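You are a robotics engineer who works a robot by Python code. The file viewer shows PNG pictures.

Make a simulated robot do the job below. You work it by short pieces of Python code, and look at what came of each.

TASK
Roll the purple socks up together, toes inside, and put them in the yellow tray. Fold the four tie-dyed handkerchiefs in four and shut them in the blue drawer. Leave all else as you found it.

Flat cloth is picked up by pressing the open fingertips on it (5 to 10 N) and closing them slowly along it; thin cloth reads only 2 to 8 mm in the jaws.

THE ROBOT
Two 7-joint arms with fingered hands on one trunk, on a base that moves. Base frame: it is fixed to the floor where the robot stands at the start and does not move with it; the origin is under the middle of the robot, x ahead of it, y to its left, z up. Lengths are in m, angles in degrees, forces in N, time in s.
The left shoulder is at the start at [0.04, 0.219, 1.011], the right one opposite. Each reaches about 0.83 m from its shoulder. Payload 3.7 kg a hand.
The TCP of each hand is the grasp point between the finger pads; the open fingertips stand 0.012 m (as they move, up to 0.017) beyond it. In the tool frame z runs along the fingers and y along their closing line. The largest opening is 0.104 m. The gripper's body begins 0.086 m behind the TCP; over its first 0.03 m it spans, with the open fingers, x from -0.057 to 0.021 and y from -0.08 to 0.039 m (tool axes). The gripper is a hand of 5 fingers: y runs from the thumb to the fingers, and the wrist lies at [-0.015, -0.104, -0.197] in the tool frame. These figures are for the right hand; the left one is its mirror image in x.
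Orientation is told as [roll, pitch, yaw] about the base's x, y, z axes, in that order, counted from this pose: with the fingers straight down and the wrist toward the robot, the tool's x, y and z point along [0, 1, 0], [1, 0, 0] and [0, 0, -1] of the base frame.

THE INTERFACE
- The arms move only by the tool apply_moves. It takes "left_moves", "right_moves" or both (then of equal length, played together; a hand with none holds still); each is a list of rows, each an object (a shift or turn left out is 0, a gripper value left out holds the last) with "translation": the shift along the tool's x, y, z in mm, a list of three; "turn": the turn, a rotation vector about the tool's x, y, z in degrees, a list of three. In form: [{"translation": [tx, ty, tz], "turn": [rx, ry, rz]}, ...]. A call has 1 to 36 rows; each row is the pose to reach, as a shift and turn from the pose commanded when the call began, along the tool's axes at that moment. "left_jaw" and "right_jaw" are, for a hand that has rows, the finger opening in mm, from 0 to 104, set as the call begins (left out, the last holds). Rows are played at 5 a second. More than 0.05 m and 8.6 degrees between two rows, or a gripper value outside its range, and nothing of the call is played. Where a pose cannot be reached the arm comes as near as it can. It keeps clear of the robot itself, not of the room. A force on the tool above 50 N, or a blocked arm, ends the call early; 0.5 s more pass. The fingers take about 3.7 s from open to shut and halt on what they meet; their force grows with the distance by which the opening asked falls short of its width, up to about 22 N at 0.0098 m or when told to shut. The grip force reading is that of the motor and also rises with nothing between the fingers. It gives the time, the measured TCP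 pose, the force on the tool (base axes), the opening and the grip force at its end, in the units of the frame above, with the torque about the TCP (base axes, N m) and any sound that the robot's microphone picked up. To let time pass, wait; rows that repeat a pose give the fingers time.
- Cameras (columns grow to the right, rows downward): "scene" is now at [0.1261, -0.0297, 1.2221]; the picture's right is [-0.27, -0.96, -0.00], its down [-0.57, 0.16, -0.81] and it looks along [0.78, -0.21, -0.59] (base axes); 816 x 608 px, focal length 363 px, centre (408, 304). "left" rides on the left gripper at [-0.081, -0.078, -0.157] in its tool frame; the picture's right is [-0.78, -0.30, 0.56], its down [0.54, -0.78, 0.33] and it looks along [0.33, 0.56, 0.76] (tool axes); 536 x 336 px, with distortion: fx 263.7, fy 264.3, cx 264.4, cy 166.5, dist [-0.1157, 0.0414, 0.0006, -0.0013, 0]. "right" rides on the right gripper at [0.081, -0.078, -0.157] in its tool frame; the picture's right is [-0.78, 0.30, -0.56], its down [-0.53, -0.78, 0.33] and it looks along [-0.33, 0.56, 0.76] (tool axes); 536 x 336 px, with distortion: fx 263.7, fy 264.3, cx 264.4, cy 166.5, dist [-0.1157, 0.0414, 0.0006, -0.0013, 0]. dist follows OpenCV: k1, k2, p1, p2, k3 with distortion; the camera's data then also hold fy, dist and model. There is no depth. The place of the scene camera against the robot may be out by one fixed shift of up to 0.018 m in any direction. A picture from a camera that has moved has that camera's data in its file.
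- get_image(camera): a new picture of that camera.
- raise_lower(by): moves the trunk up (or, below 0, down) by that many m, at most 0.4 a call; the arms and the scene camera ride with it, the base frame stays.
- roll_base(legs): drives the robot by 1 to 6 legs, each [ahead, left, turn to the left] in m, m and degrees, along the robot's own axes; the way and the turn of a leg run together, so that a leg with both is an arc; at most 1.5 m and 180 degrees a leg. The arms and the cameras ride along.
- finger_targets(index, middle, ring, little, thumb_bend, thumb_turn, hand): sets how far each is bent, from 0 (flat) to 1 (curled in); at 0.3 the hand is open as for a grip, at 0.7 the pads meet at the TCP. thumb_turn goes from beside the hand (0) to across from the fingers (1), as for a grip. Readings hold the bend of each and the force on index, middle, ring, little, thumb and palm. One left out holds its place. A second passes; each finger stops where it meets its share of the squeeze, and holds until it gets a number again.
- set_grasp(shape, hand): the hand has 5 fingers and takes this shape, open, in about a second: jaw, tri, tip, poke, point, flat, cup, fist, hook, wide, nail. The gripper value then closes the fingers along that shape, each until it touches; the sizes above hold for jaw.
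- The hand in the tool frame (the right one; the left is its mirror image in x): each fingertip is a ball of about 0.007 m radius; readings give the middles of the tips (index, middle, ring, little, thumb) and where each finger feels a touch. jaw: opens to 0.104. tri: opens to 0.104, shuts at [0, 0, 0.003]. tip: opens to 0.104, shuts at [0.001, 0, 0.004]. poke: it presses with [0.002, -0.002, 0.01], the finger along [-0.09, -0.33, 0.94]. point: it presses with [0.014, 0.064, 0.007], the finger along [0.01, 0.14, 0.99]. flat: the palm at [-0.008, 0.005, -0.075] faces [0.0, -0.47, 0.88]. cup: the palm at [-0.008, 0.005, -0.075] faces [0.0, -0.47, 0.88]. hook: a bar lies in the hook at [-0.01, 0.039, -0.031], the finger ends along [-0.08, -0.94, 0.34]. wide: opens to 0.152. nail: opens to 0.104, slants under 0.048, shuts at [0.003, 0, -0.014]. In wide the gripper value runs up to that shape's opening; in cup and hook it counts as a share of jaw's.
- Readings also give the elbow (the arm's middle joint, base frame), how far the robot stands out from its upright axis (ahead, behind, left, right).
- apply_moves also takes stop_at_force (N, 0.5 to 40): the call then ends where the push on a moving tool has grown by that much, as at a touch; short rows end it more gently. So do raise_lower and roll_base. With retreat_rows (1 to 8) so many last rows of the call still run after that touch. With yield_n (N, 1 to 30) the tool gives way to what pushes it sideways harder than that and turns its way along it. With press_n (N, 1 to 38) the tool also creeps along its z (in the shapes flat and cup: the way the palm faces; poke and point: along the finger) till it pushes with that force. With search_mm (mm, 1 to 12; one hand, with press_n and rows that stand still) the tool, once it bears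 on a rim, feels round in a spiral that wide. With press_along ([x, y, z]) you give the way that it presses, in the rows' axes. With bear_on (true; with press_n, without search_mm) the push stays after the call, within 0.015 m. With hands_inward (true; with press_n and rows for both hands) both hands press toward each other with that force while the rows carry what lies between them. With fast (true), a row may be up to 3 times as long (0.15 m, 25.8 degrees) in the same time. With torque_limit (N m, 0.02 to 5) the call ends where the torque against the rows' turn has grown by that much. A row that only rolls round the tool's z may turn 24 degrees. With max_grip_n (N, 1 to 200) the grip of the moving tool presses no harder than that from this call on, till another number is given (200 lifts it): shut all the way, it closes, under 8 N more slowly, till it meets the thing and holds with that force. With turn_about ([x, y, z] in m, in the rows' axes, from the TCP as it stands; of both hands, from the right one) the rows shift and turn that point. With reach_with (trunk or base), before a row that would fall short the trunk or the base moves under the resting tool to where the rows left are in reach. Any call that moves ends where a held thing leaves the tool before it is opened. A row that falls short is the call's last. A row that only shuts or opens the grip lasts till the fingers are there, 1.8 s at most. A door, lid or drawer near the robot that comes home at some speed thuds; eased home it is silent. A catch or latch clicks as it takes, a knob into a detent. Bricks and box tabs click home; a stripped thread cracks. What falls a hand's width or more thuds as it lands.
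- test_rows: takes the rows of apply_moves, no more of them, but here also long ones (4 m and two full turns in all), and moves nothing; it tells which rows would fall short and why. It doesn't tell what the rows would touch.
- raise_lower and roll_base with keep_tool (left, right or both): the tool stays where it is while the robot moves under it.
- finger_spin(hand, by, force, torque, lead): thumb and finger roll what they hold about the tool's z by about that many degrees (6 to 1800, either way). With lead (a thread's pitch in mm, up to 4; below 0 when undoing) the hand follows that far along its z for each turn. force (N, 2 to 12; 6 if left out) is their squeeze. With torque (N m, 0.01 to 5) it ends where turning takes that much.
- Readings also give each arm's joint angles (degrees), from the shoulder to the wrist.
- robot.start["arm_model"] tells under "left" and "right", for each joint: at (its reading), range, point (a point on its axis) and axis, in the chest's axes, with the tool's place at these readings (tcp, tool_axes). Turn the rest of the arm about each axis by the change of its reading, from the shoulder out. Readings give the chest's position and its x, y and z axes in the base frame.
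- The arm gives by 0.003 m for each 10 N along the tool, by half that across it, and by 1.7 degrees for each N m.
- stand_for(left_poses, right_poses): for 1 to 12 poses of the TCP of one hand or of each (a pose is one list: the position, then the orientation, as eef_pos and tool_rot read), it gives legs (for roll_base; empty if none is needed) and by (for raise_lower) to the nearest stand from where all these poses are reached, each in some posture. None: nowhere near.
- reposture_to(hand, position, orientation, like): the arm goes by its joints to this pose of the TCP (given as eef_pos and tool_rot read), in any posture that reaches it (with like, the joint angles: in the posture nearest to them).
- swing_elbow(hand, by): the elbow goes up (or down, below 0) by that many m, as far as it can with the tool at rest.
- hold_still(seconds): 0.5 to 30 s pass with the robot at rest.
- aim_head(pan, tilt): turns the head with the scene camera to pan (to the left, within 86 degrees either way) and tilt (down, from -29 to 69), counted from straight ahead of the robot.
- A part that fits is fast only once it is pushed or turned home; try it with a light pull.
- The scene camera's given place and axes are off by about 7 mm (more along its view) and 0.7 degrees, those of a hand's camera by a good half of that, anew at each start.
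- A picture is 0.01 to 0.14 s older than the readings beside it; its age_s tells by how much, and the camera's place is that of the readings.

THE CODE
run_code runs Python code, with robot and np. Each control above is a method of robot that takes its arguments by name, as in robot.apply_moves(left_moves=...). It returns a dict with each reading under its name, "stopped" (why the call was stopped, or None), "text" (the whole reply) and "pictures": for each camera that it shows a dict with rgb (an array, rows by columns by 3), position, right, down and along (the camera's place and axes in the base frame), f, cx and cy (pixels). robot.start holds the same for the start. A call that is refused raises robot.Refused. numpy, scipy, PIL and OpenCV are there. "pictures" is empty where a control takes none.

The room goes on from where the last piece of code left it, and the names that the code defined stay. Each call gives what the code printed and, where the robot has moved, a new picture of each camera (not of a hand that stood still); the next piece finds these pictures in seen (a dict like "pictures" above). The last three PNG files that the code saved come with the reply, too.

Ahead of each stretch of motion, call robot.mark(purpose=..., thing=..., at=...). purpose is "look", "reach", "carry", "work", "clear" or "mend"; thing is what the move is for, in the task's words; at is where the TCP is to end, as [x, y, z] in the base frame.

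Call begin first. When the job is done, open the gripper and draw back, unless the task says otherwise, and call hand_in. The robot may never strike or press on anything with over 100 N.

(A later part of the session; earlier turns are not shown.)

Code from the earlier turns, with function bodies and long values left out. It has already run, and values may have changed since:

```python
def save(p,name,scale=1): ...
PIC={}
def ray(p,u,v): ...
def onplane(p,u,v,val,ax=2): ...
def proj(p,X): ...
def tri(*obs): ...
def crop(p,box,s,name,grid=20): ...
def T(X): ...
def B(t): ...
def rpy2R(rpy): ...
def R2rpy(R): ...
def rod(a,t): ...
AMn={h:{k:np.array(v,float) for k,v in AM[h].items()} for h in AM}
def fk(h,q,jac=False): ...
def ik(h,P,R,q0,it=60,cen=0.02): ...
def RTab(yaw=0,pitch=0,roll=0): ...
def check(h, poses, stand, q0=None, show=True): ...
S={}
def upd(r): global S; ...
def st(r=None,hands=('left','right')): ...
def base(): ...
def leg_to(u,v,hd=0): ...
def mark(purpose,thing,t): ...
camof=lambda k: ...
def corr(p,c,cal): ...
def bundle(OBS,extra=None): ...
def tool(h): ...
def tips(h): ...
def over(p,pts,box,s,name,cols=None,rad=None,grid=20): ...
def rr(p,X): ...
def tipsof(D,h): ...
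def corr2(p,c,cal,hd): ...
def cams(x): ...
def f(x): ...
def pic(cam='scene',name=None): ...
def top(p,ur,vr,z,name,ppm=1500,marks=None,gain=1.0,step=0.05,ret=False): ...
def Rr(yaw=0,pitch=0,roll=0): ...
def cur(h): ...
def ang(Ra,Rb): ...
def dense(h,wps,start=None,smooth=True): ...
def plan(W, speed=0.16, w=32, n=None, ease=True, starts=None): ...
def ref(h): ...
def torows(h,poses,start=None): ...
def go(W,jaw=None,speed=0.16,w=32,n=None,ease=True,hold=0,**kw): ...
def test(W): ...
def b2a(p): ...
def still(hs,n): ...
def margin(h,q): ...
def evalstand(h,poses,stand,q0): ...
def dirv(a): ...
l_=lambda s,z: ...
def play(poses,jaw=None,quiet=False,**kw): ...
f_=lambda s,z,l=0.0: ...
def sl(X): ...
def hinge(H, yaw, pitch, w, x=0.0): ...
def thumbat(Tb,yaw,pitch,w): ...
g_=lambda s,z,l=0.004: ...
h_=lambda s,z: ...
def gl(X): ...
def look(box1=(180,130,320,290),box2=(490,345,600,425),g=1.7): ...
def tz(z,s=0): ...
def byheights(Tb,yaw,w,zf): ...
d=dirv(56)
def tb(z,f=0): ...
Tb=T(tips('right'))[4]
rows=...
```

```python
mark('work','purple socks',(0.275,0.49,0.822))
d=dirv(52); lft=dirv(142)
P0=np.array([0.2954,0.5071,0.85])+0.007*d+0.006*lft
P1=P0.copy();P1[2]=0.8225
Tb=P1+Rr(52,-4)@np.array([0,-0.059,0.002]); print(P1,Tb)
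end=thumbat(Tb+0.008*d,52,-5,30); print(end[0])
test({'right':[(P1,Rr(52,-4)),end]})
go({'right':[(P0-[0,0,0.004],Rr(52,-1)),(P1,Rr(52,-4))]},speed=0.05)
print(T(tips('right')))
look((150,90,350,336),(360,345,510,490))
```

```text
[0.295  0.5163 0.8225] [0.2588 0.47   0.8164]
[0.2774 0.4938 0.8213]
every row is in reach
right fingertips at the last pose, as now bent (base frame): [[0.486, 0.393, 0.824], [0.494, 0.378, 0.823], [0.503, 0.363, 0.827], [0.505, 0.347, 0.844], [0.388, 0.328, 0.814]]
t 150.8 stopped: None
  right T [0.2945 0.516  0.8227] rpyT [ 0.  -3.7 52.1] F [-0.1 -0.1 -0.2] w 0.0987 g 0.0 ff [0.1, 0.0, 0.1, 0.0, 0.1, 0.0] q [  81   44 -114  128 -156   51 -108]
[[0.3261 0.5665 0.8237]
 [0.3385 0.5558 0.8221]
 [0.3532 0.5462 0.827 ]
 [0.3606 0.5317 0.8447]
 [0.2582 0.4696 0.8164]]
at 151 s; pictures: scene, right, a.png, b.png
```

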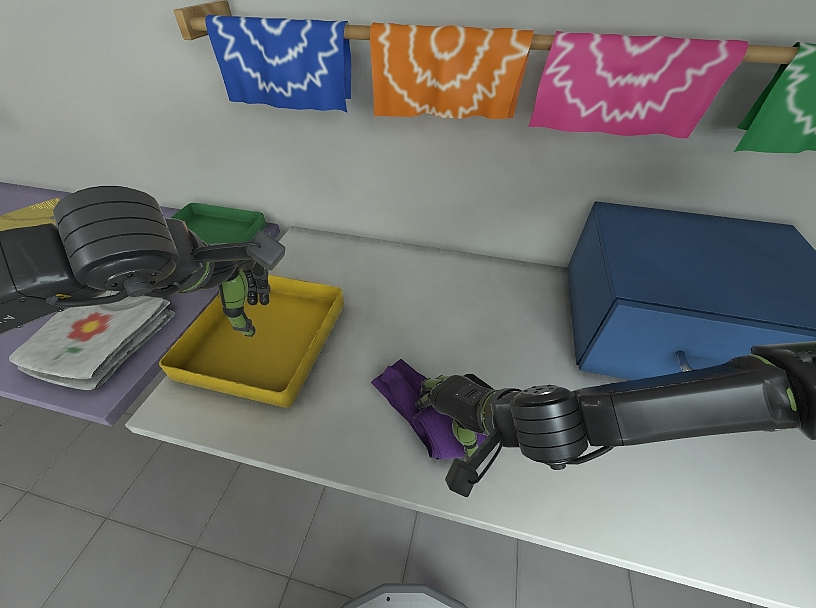

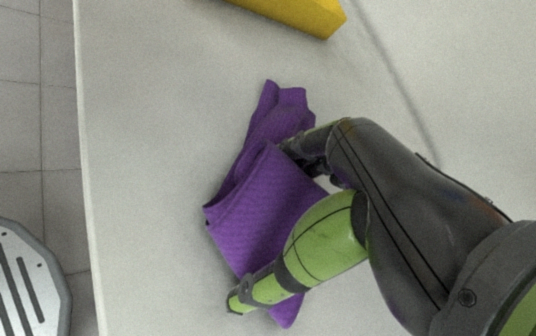

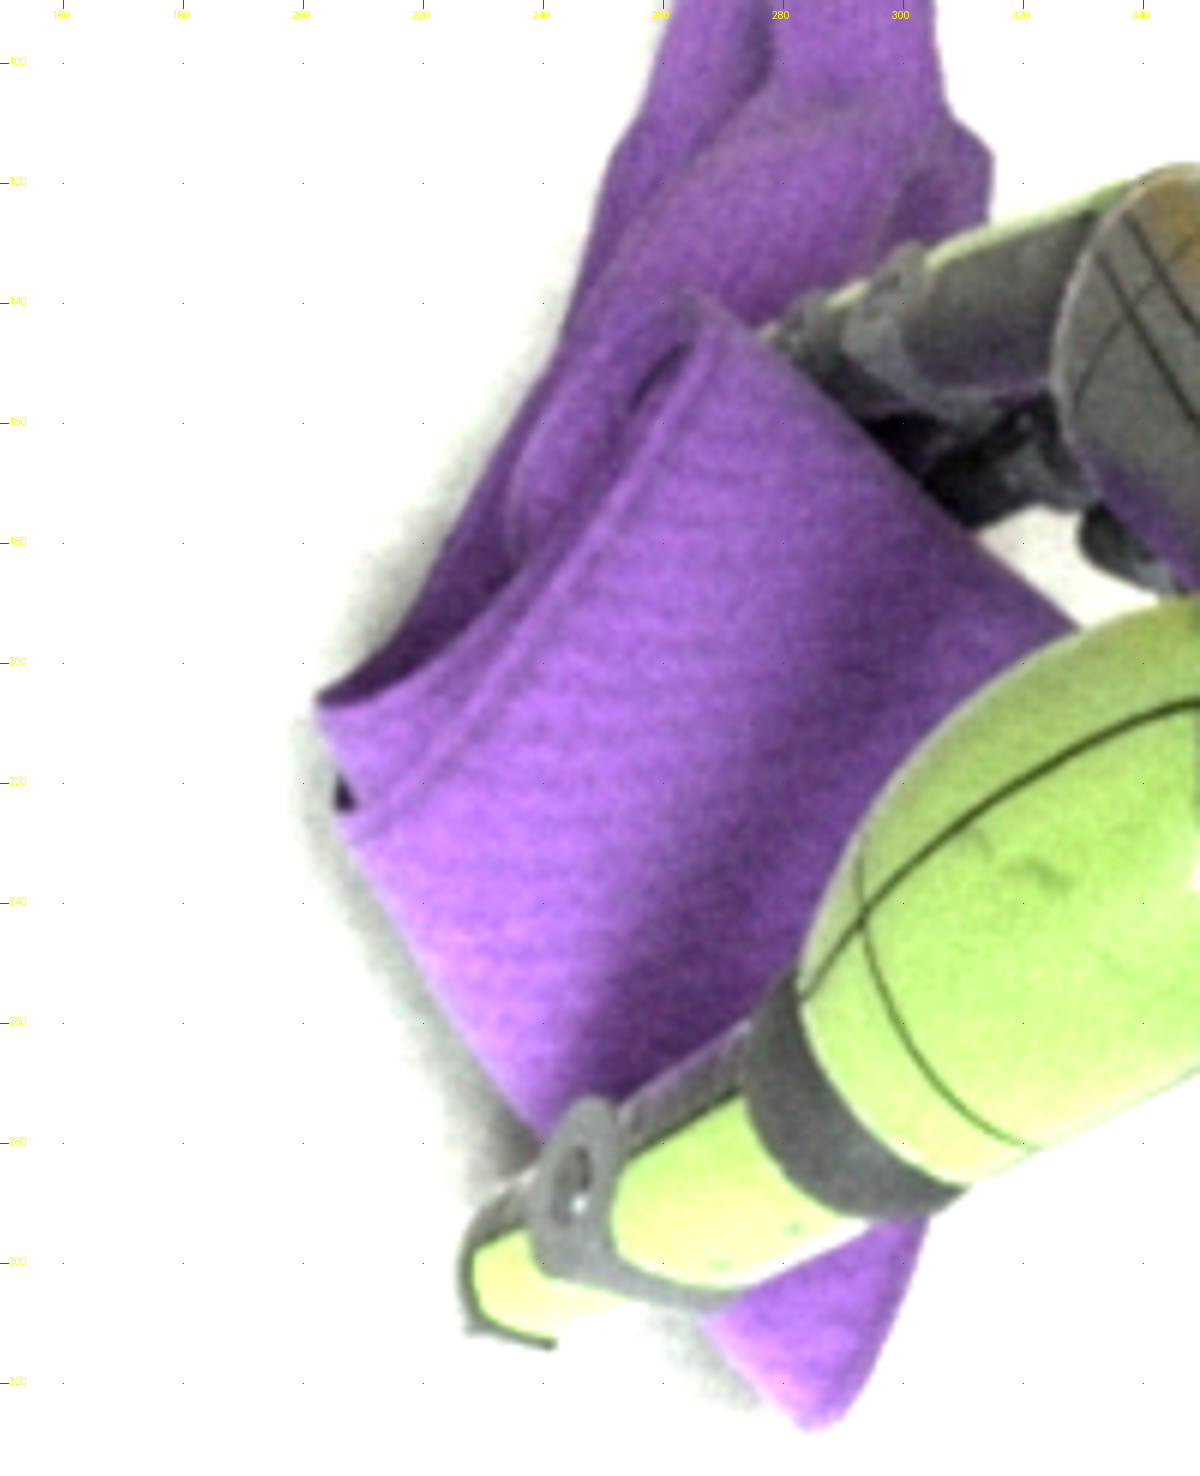

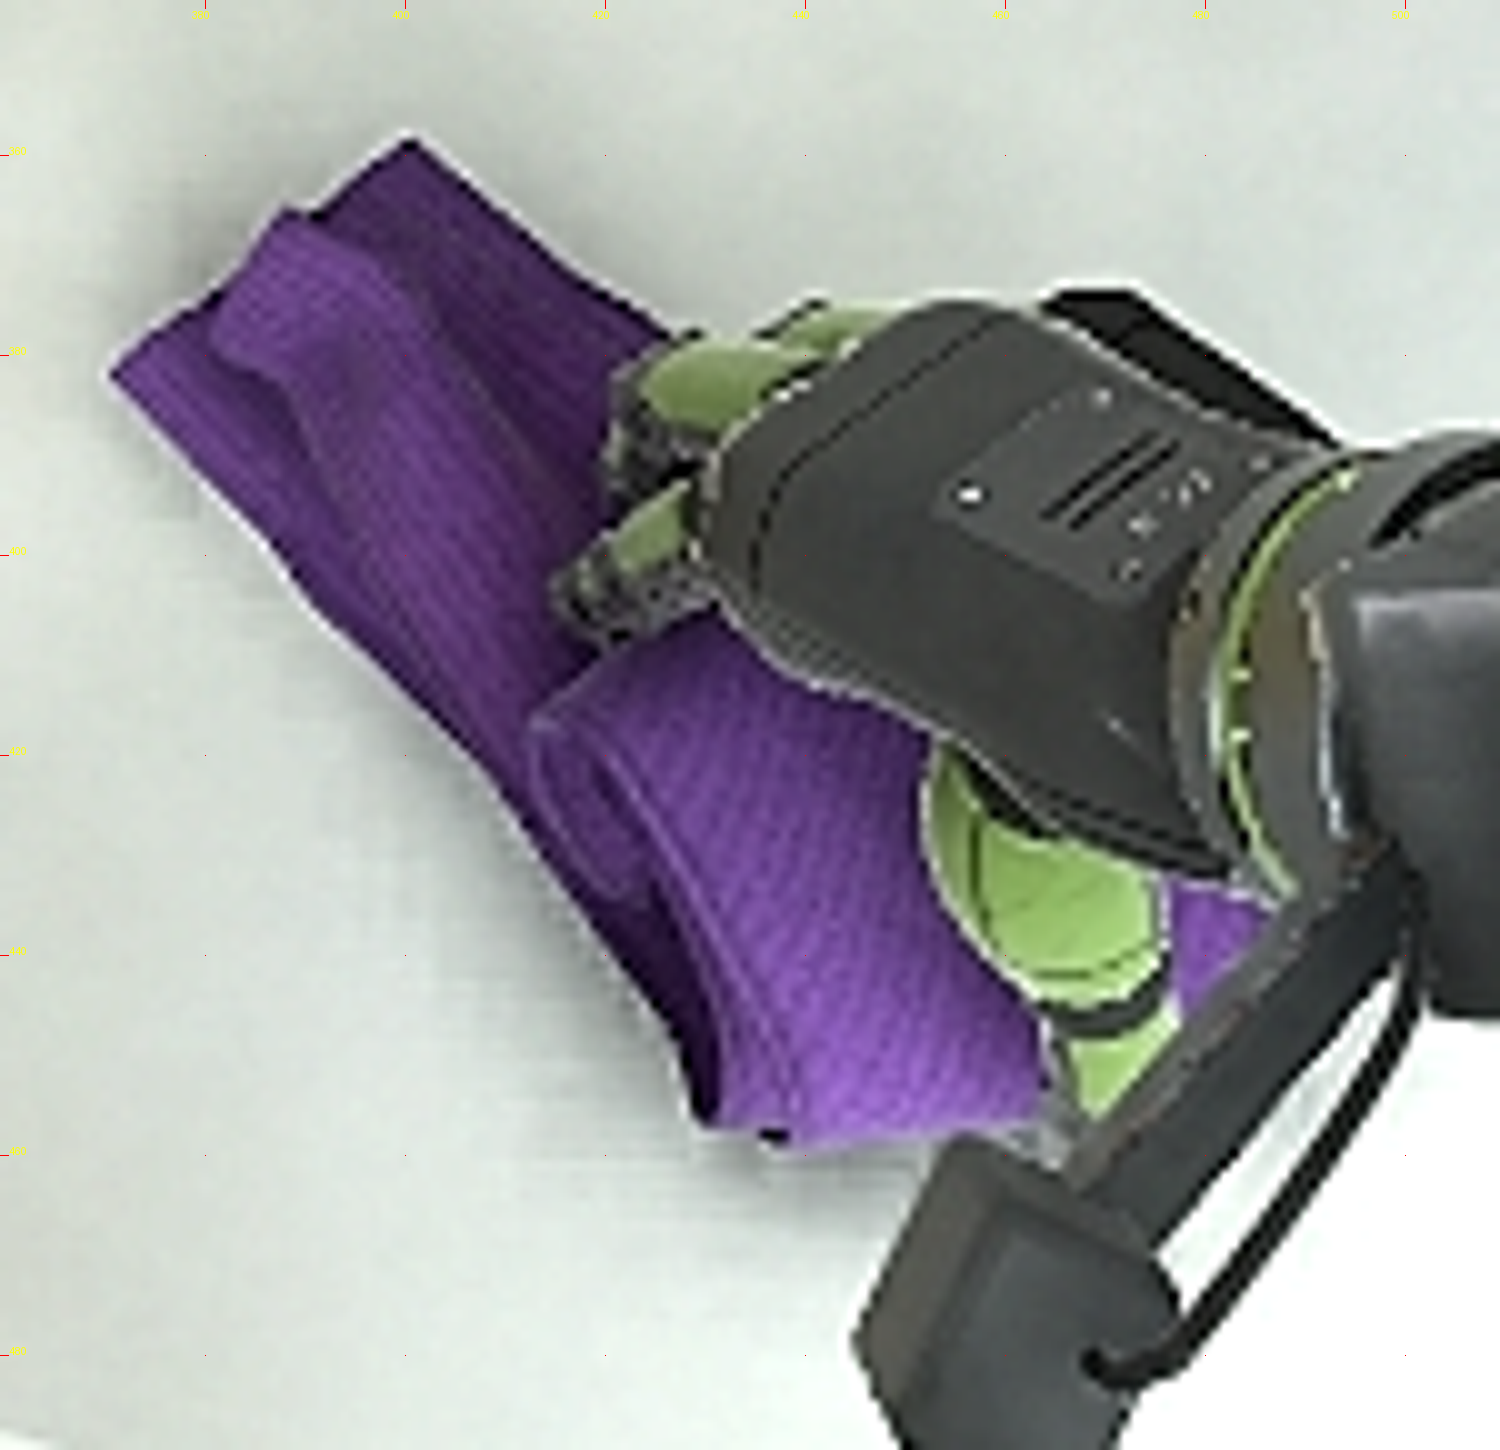

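```python
mark('work','purple socks',(0.275,0.49,0.822))
Tb=np.array([0.2588,0.470,0.8160])
rows=[thumbat(Tb+d*f,52,p_,w) for f,p_,w in[(0.002,-4,94),(0.004,-4,88),(0.005,-4.3,83),(0.006,-4.6,77),(0.006,-5,72),(0.006,-5,68)]]
play({'right':rows},jaw={'right':70})
print(T(tips('right')))
look((170,100,350,336),(360,345,510,490))
```

```text
t 152.4 stopped: None
  right T [0.2872 0.5069 0.8225] rpyT [-0.2 -4.8 52.1] F [0.1 0.3 0. ] w 0.0464 g 1.4 ff [0.0, 0.0, 0.0, 0.0, 0.0, 0.0] q [  80   46 -114  131 -159   52 -107]
[[0.3019 0.5364 0.821 ]
 [0.3176 0.5271 0.8219]
 [0.327  0.5134 0.8252]
 [0.3381 0.5037 0.8379]
 [0.2703 0.4853 0.8171]]
at 152 s; pictures: scene, right, a.png, b.png
```

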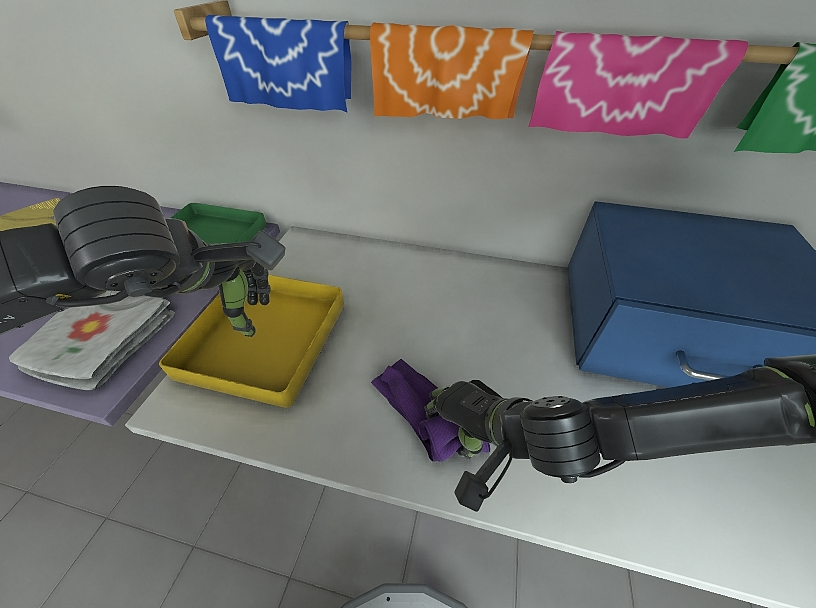

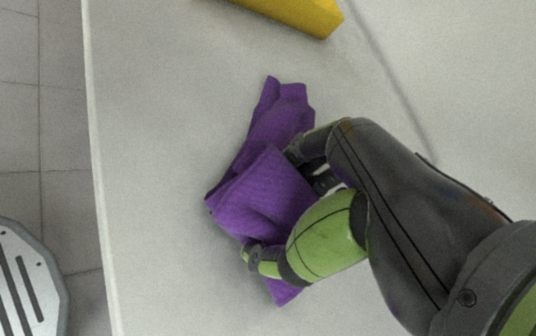

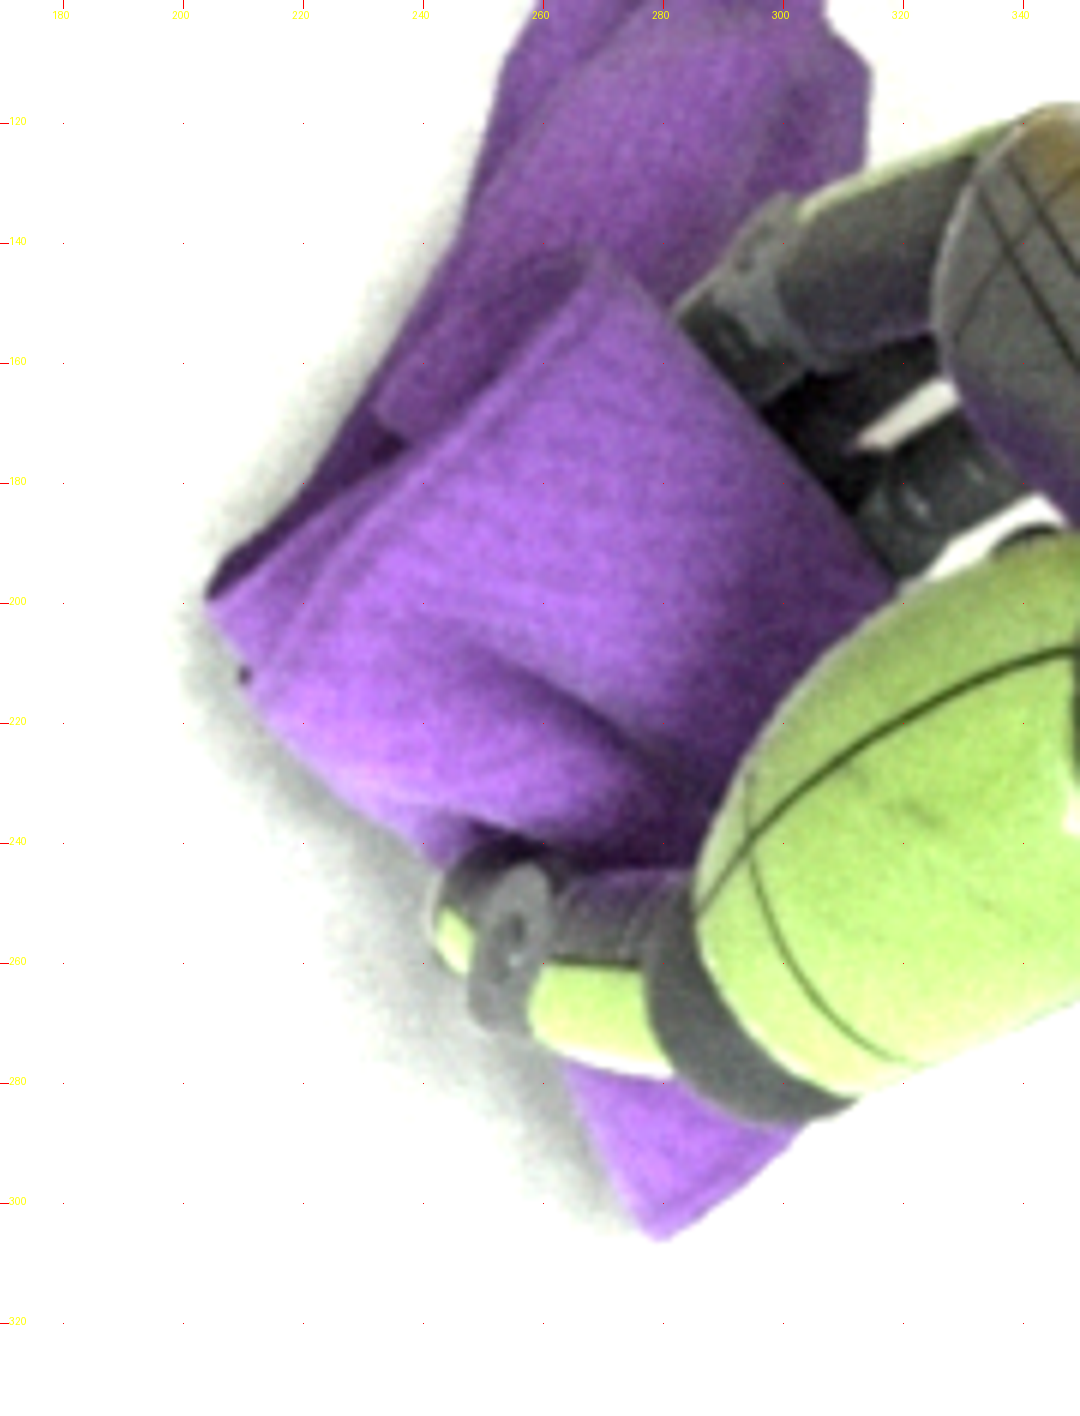

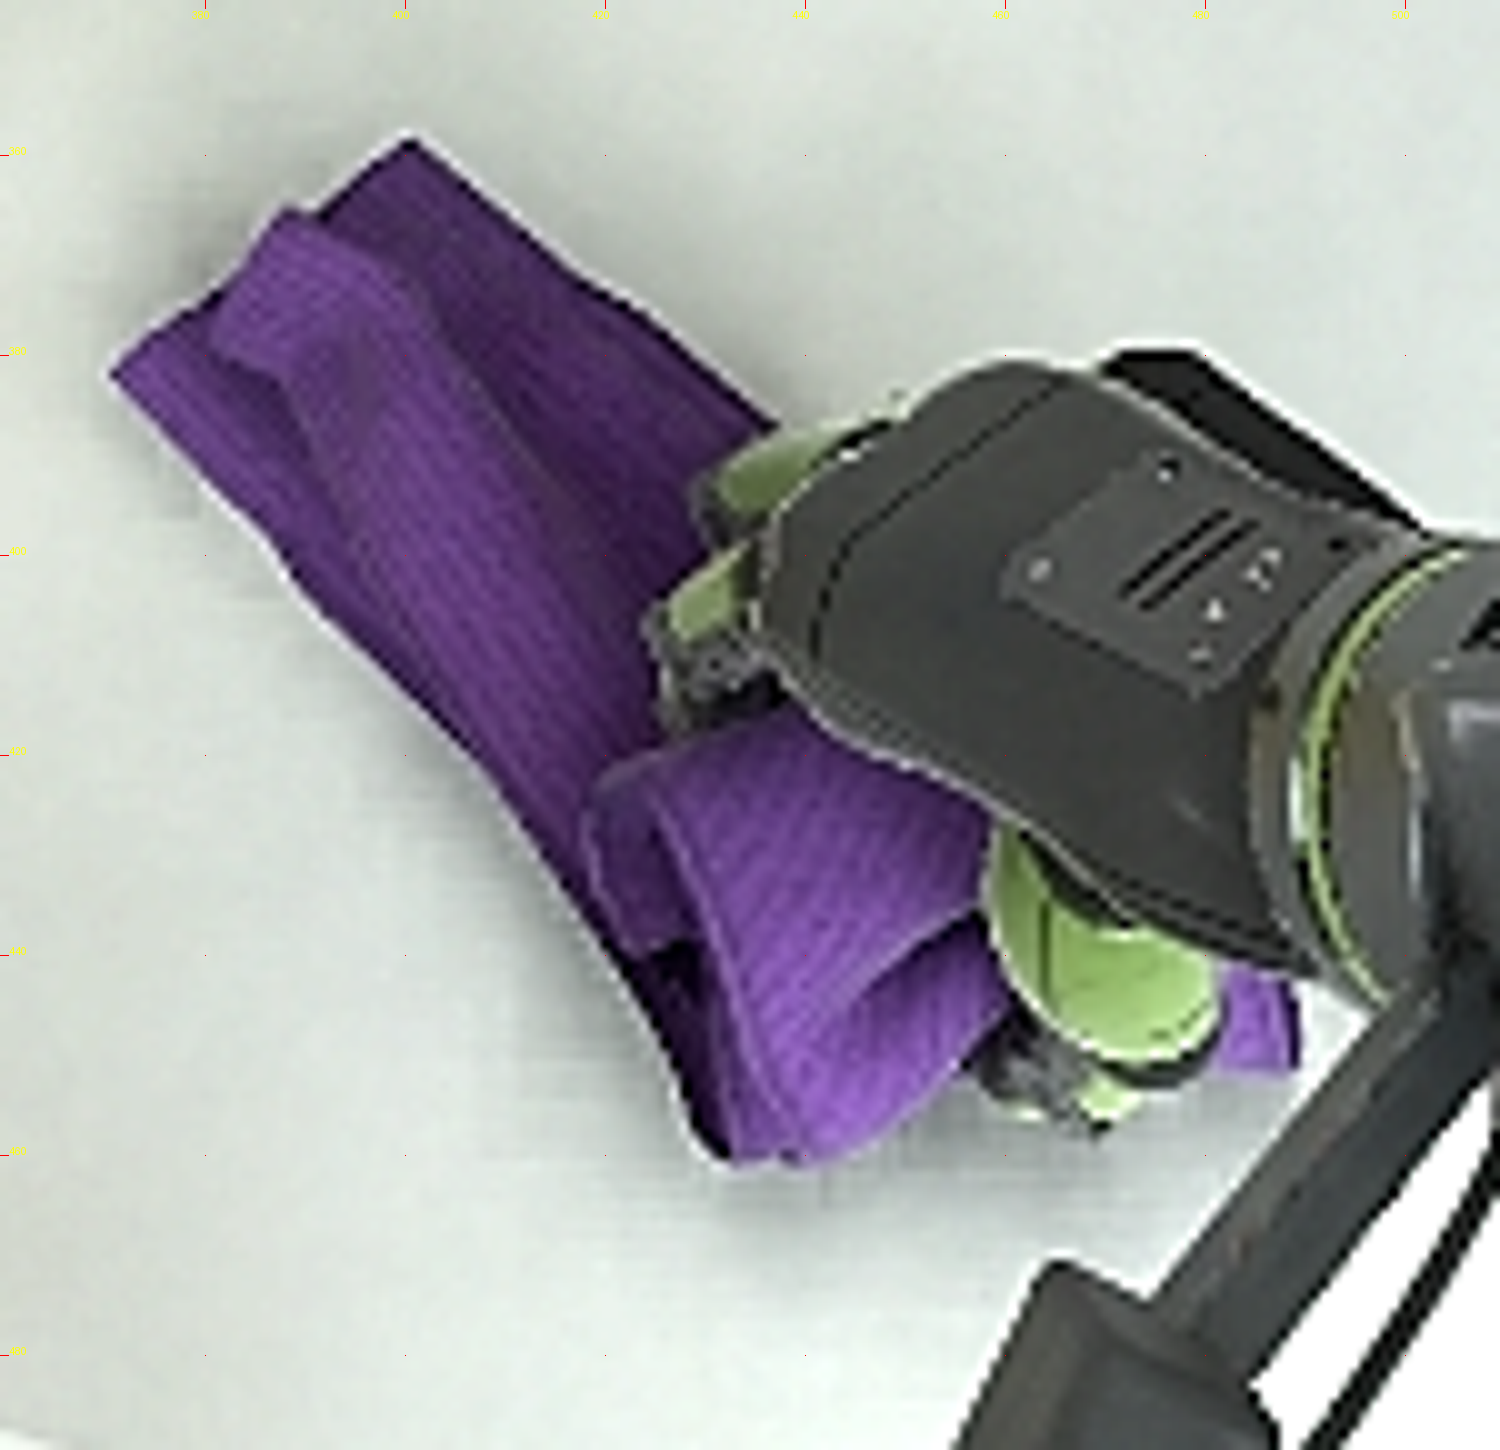

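```python
import time
st(); print(base()); print(T(tips('right')))
look((170,100,350,336),(360,345,510,490),g=1.9)
for a,b in [((424,421),(268,141)),((423,440),(231,168)),((432,460),(204,199)),((445,445),(245,206))]:
    X,e=tri((PIC['sx'],*a),(PIC['rx'],*b));print(T(X),e)
q=pic('left','lx'); q2=dict(q);q2['rgb']=np.clip(q['rgb']*2.0,0,255).astype(np.uint8);crop(q2,(400,80,536,240),6,'c.png')
```

```text
t 152.4 stopped: None
  left T [0.3052 0.7956 1.0004] rpyT [-0.1 -0.5 14.6] F [ 0.1 -0.1  0.3] w 0.0399 g 0.1 ff [0.1, 0.0, 0.0, 0.1, 0.0, 0.1] q [  80   57  -70  126 -123   88 -114]
  right T [0.2872 0.5069 0.8225] rpyT [-0.2 -4.8 52.1] F [0.1 0.3 0. ] w 0.0464 g 1.4 ff [0.0, 0.0, 0.0, 0.0, 0.0, 0.0] q [  80   46 -114  131 -159   52 -107]
(array([-0.091 ,  0.4872]), 13.8, 1.161)
[[0.3019 0.5364 0.821 ]
 [0.3176 0.5271 0.8219]
 [0.327  0.5134 0.8252]
 [0.3381 0.5037 0.8379]
 [0.2703 0.4853 0.8171]]
[0.2803 0.5499 0.856 ] [0.0011, 0.0011]
[0.2676 0.5461 0.823 ] [0.0007, 0.0007]
[0.2429 0.5269 0.8201] [0.0009, 0.0009]
[0.2591 0.5131 0.8413] [0.0007, 0.0007]
at 152 s; pictures: a.png, b.png, c.png
```

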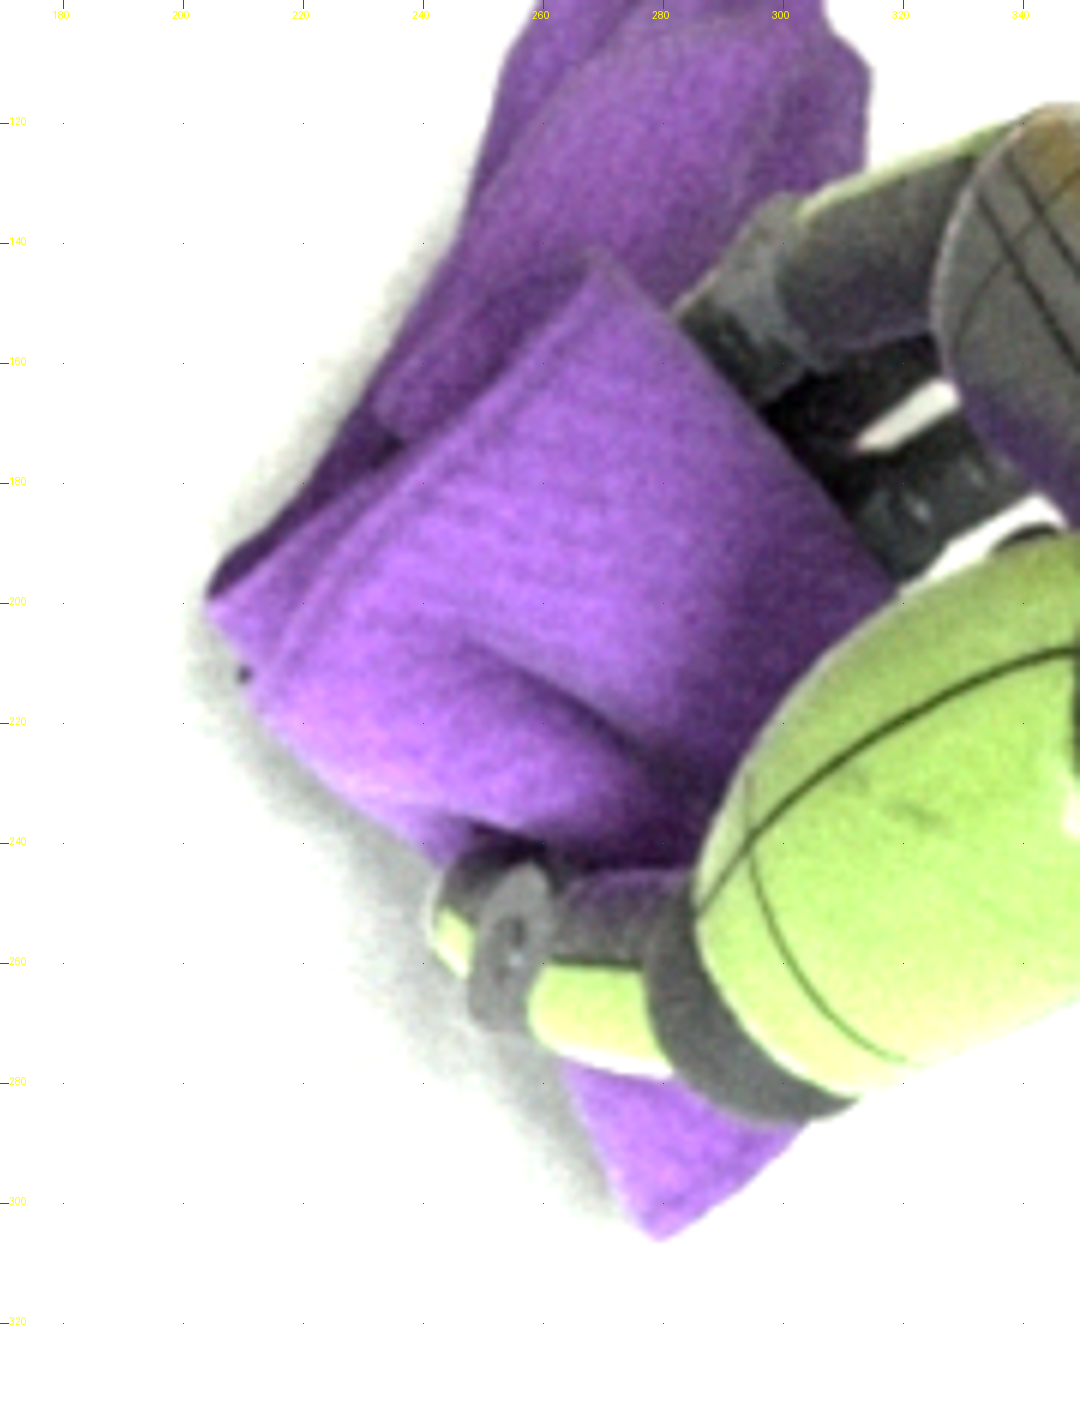

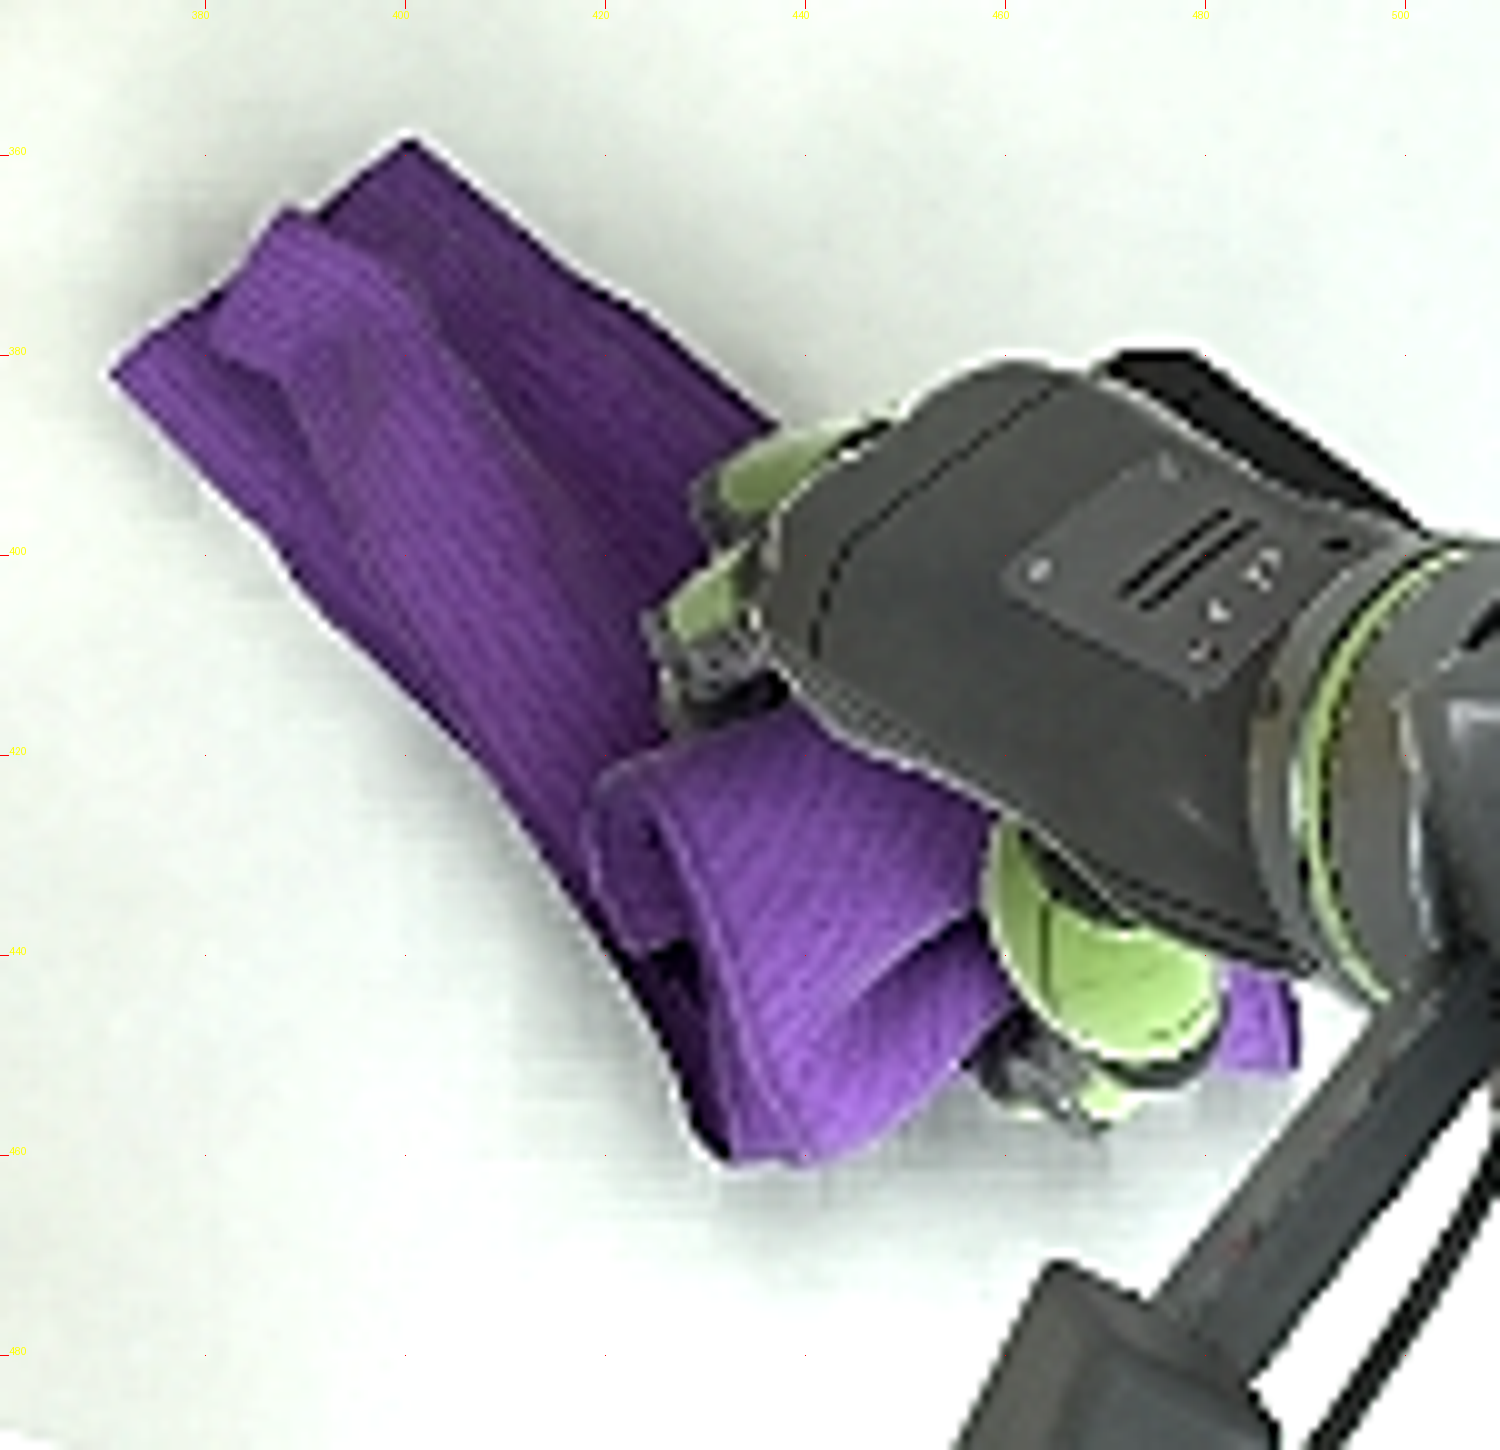

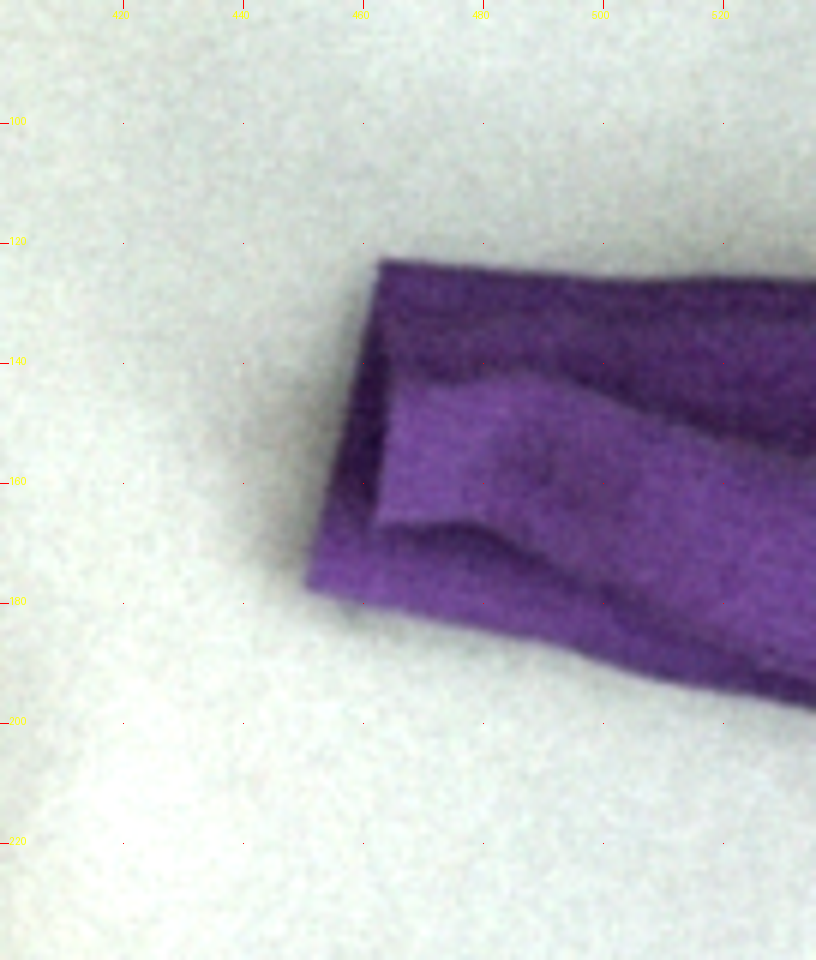

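```python
print(AMn['right']['range'].T)
q0=np.array(S['right_joint angles'])
def cyc(p0,yaw,pm,pp=60):
    dd=dirv(yaw);p0=np.array(p0)
    L=[(p0+[0,0,0.83],pm),(p0+[0,0,0.85],(pm+pp)/2),(p0+0.015*dd+[0,0,0.838],pp),(p0+0.03*dd+[0,0,0.835],10),(p0+[0,0,0.83],pm)]
    return [(t,Rr(yaw,p_)) for t,p_ in L]
for pm in(-15,-25):
    print(pm,'here',evalstand('right',cyc((0.293,0.515,0),54,pm),(-0.091,0.487,1.161,13.8),q0))
res=[]
for u in(-0.2,-0.14,-0.08):
  for v in(0.30,0.37,0.44,0.51):
    for hd in(14,30,45):
        m=evalstand('right',cyc((0.293,0.515,0),54,-28),(u,v,1.16,hd),q0)
        res.append((min(m),u,v,hd,m))
for r_ in sorted(res,reverse=True)[:10]: print(r_)
for pm in(-12,-20,-28):
    test({'right':[((0.293,0.515,0.83),Rr(54,pm))]})
```

```text
[[ -66.  -23. -147.    2. -164. -115. -172.]
 [ 170.  147.  147.  144.  164.  115.  172.]]
-15 here [3, 30, 15, 28, 3]
-25 here [3, 26, 15, 28, 3]
(4, -0.14, 0.51, 14, [4, 26, 5, 32, 4])
(4, -0.2, 0.51, 30, [7, 20, 4, 27, 7])
(3, -0.08, 0.51, 14, [3, 20, 18, 23, 3])
(3, -0.14, 0.51, 30, [3, 18, 17, 21, 3])
(3, -0.14, 0.44, 30, [3, 26, 15, 29, 3])
(3, -0.2, 0.44, 45, [3, 25, 12, 28, 3])
(-4, -0.08, 0.51, 30, [-4, 8, 23, 11, -4])
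(-4, -0.14, 0.44, 45, [-4, 14, 21, 17, -4])
(-4, -0.2, 0.44, 30, [3, 26, -4, 32, 3])
(-6, -0.2, 0.37, 45, [-6, 33, 8, 37, -6])
every row is in reach
right fingertips at the last pose, as now bent (base frame): [[0.485, 0.394, 0.833], [0.495, 0.38, 0.833], [0.498, 0.364, 0.836], [0.506, 0.351, 0.848], [0.439, 0.358, 0.822]]
every row is in reach
right fingertips at the last pose, as now bent (base frame): [[0.484, 0.394, 0.837], [0.494, 0.38, 0.838], [0.497, 0.363, 0.84], [0.504, 0.349, 0.852], [0.44, 0.359, 0.818]]
every row is in reach
right fingertips at the last pose, as now bent (base frame): [[0.483, 0.393, 0.842], [0.493, 0.379, 0.842], [0.496, 0.362, 0.843], [0.501, 0.348, 0.855], [0.442, 0.36, 0.815]]
at 152 s; pictures: scene
```

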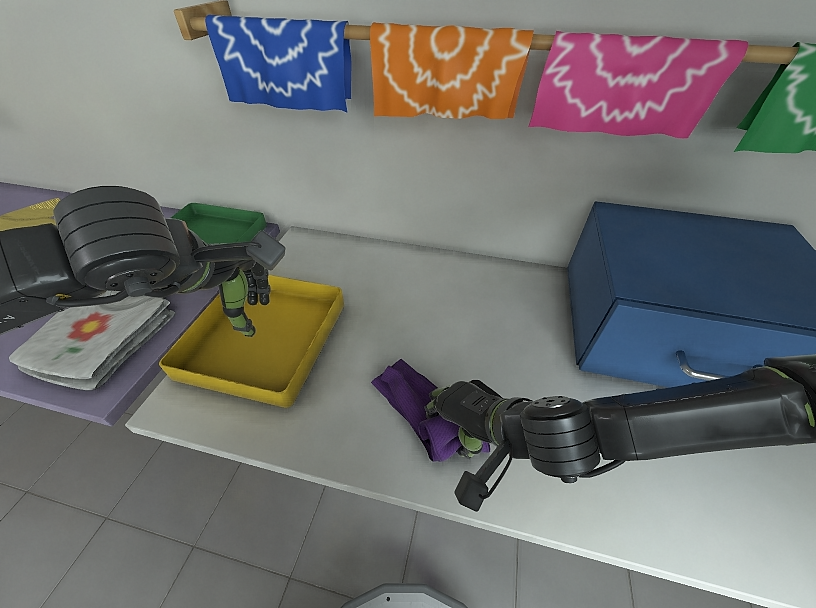

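```python
mark('mend','purple socks',(0.30,0.523,0.848))
d=dirv(53)
Tb=T(tips('right'))[4]
rows=[thumbat(Tb+d*f+[0,0,dz],53,p_,w) for f,dz,p_,w in[(0,0,-5,52),(0.001,0,-5,58),(0.002,0,-5,63),(0.002,0,-6,69),(0.002,0.001,-8,75),(0.001,0.003,-12,78),(-0.002,0.008,-16,78),(-0.004,0.014,-19,78)]]
play({'right':rows},jaw={'right':80})
print(T(tips('right')), T(S['right_elbow']))
look((150,90,370,336),(360,345,510,490),g=1.8)
```

```text
t 154.7 stopped: None
  right T [0.2932 0.5155 0.8492] rpyT [ -0.1 -18.8  53.1] F [-0.1  0.4  0.3] w 0.0808 g 0.0 ff [0.1, 0.0, 0.0, 0.0, 0.0, 0.0] q [  24   48  -56  134 -163   52 -143]
[[0.3154 0.5554 0.8609]
 [0.3294 0.5461 0.8604]
 [0.3427 0.5344 0.8637]
 [0.3513 0.5227 0.8787]
 [0.2661 0.4794 0.8307]] [0.1526 0.0903 0.9641]
at 155 s; pictures: scene, right, a.png, b.png
```

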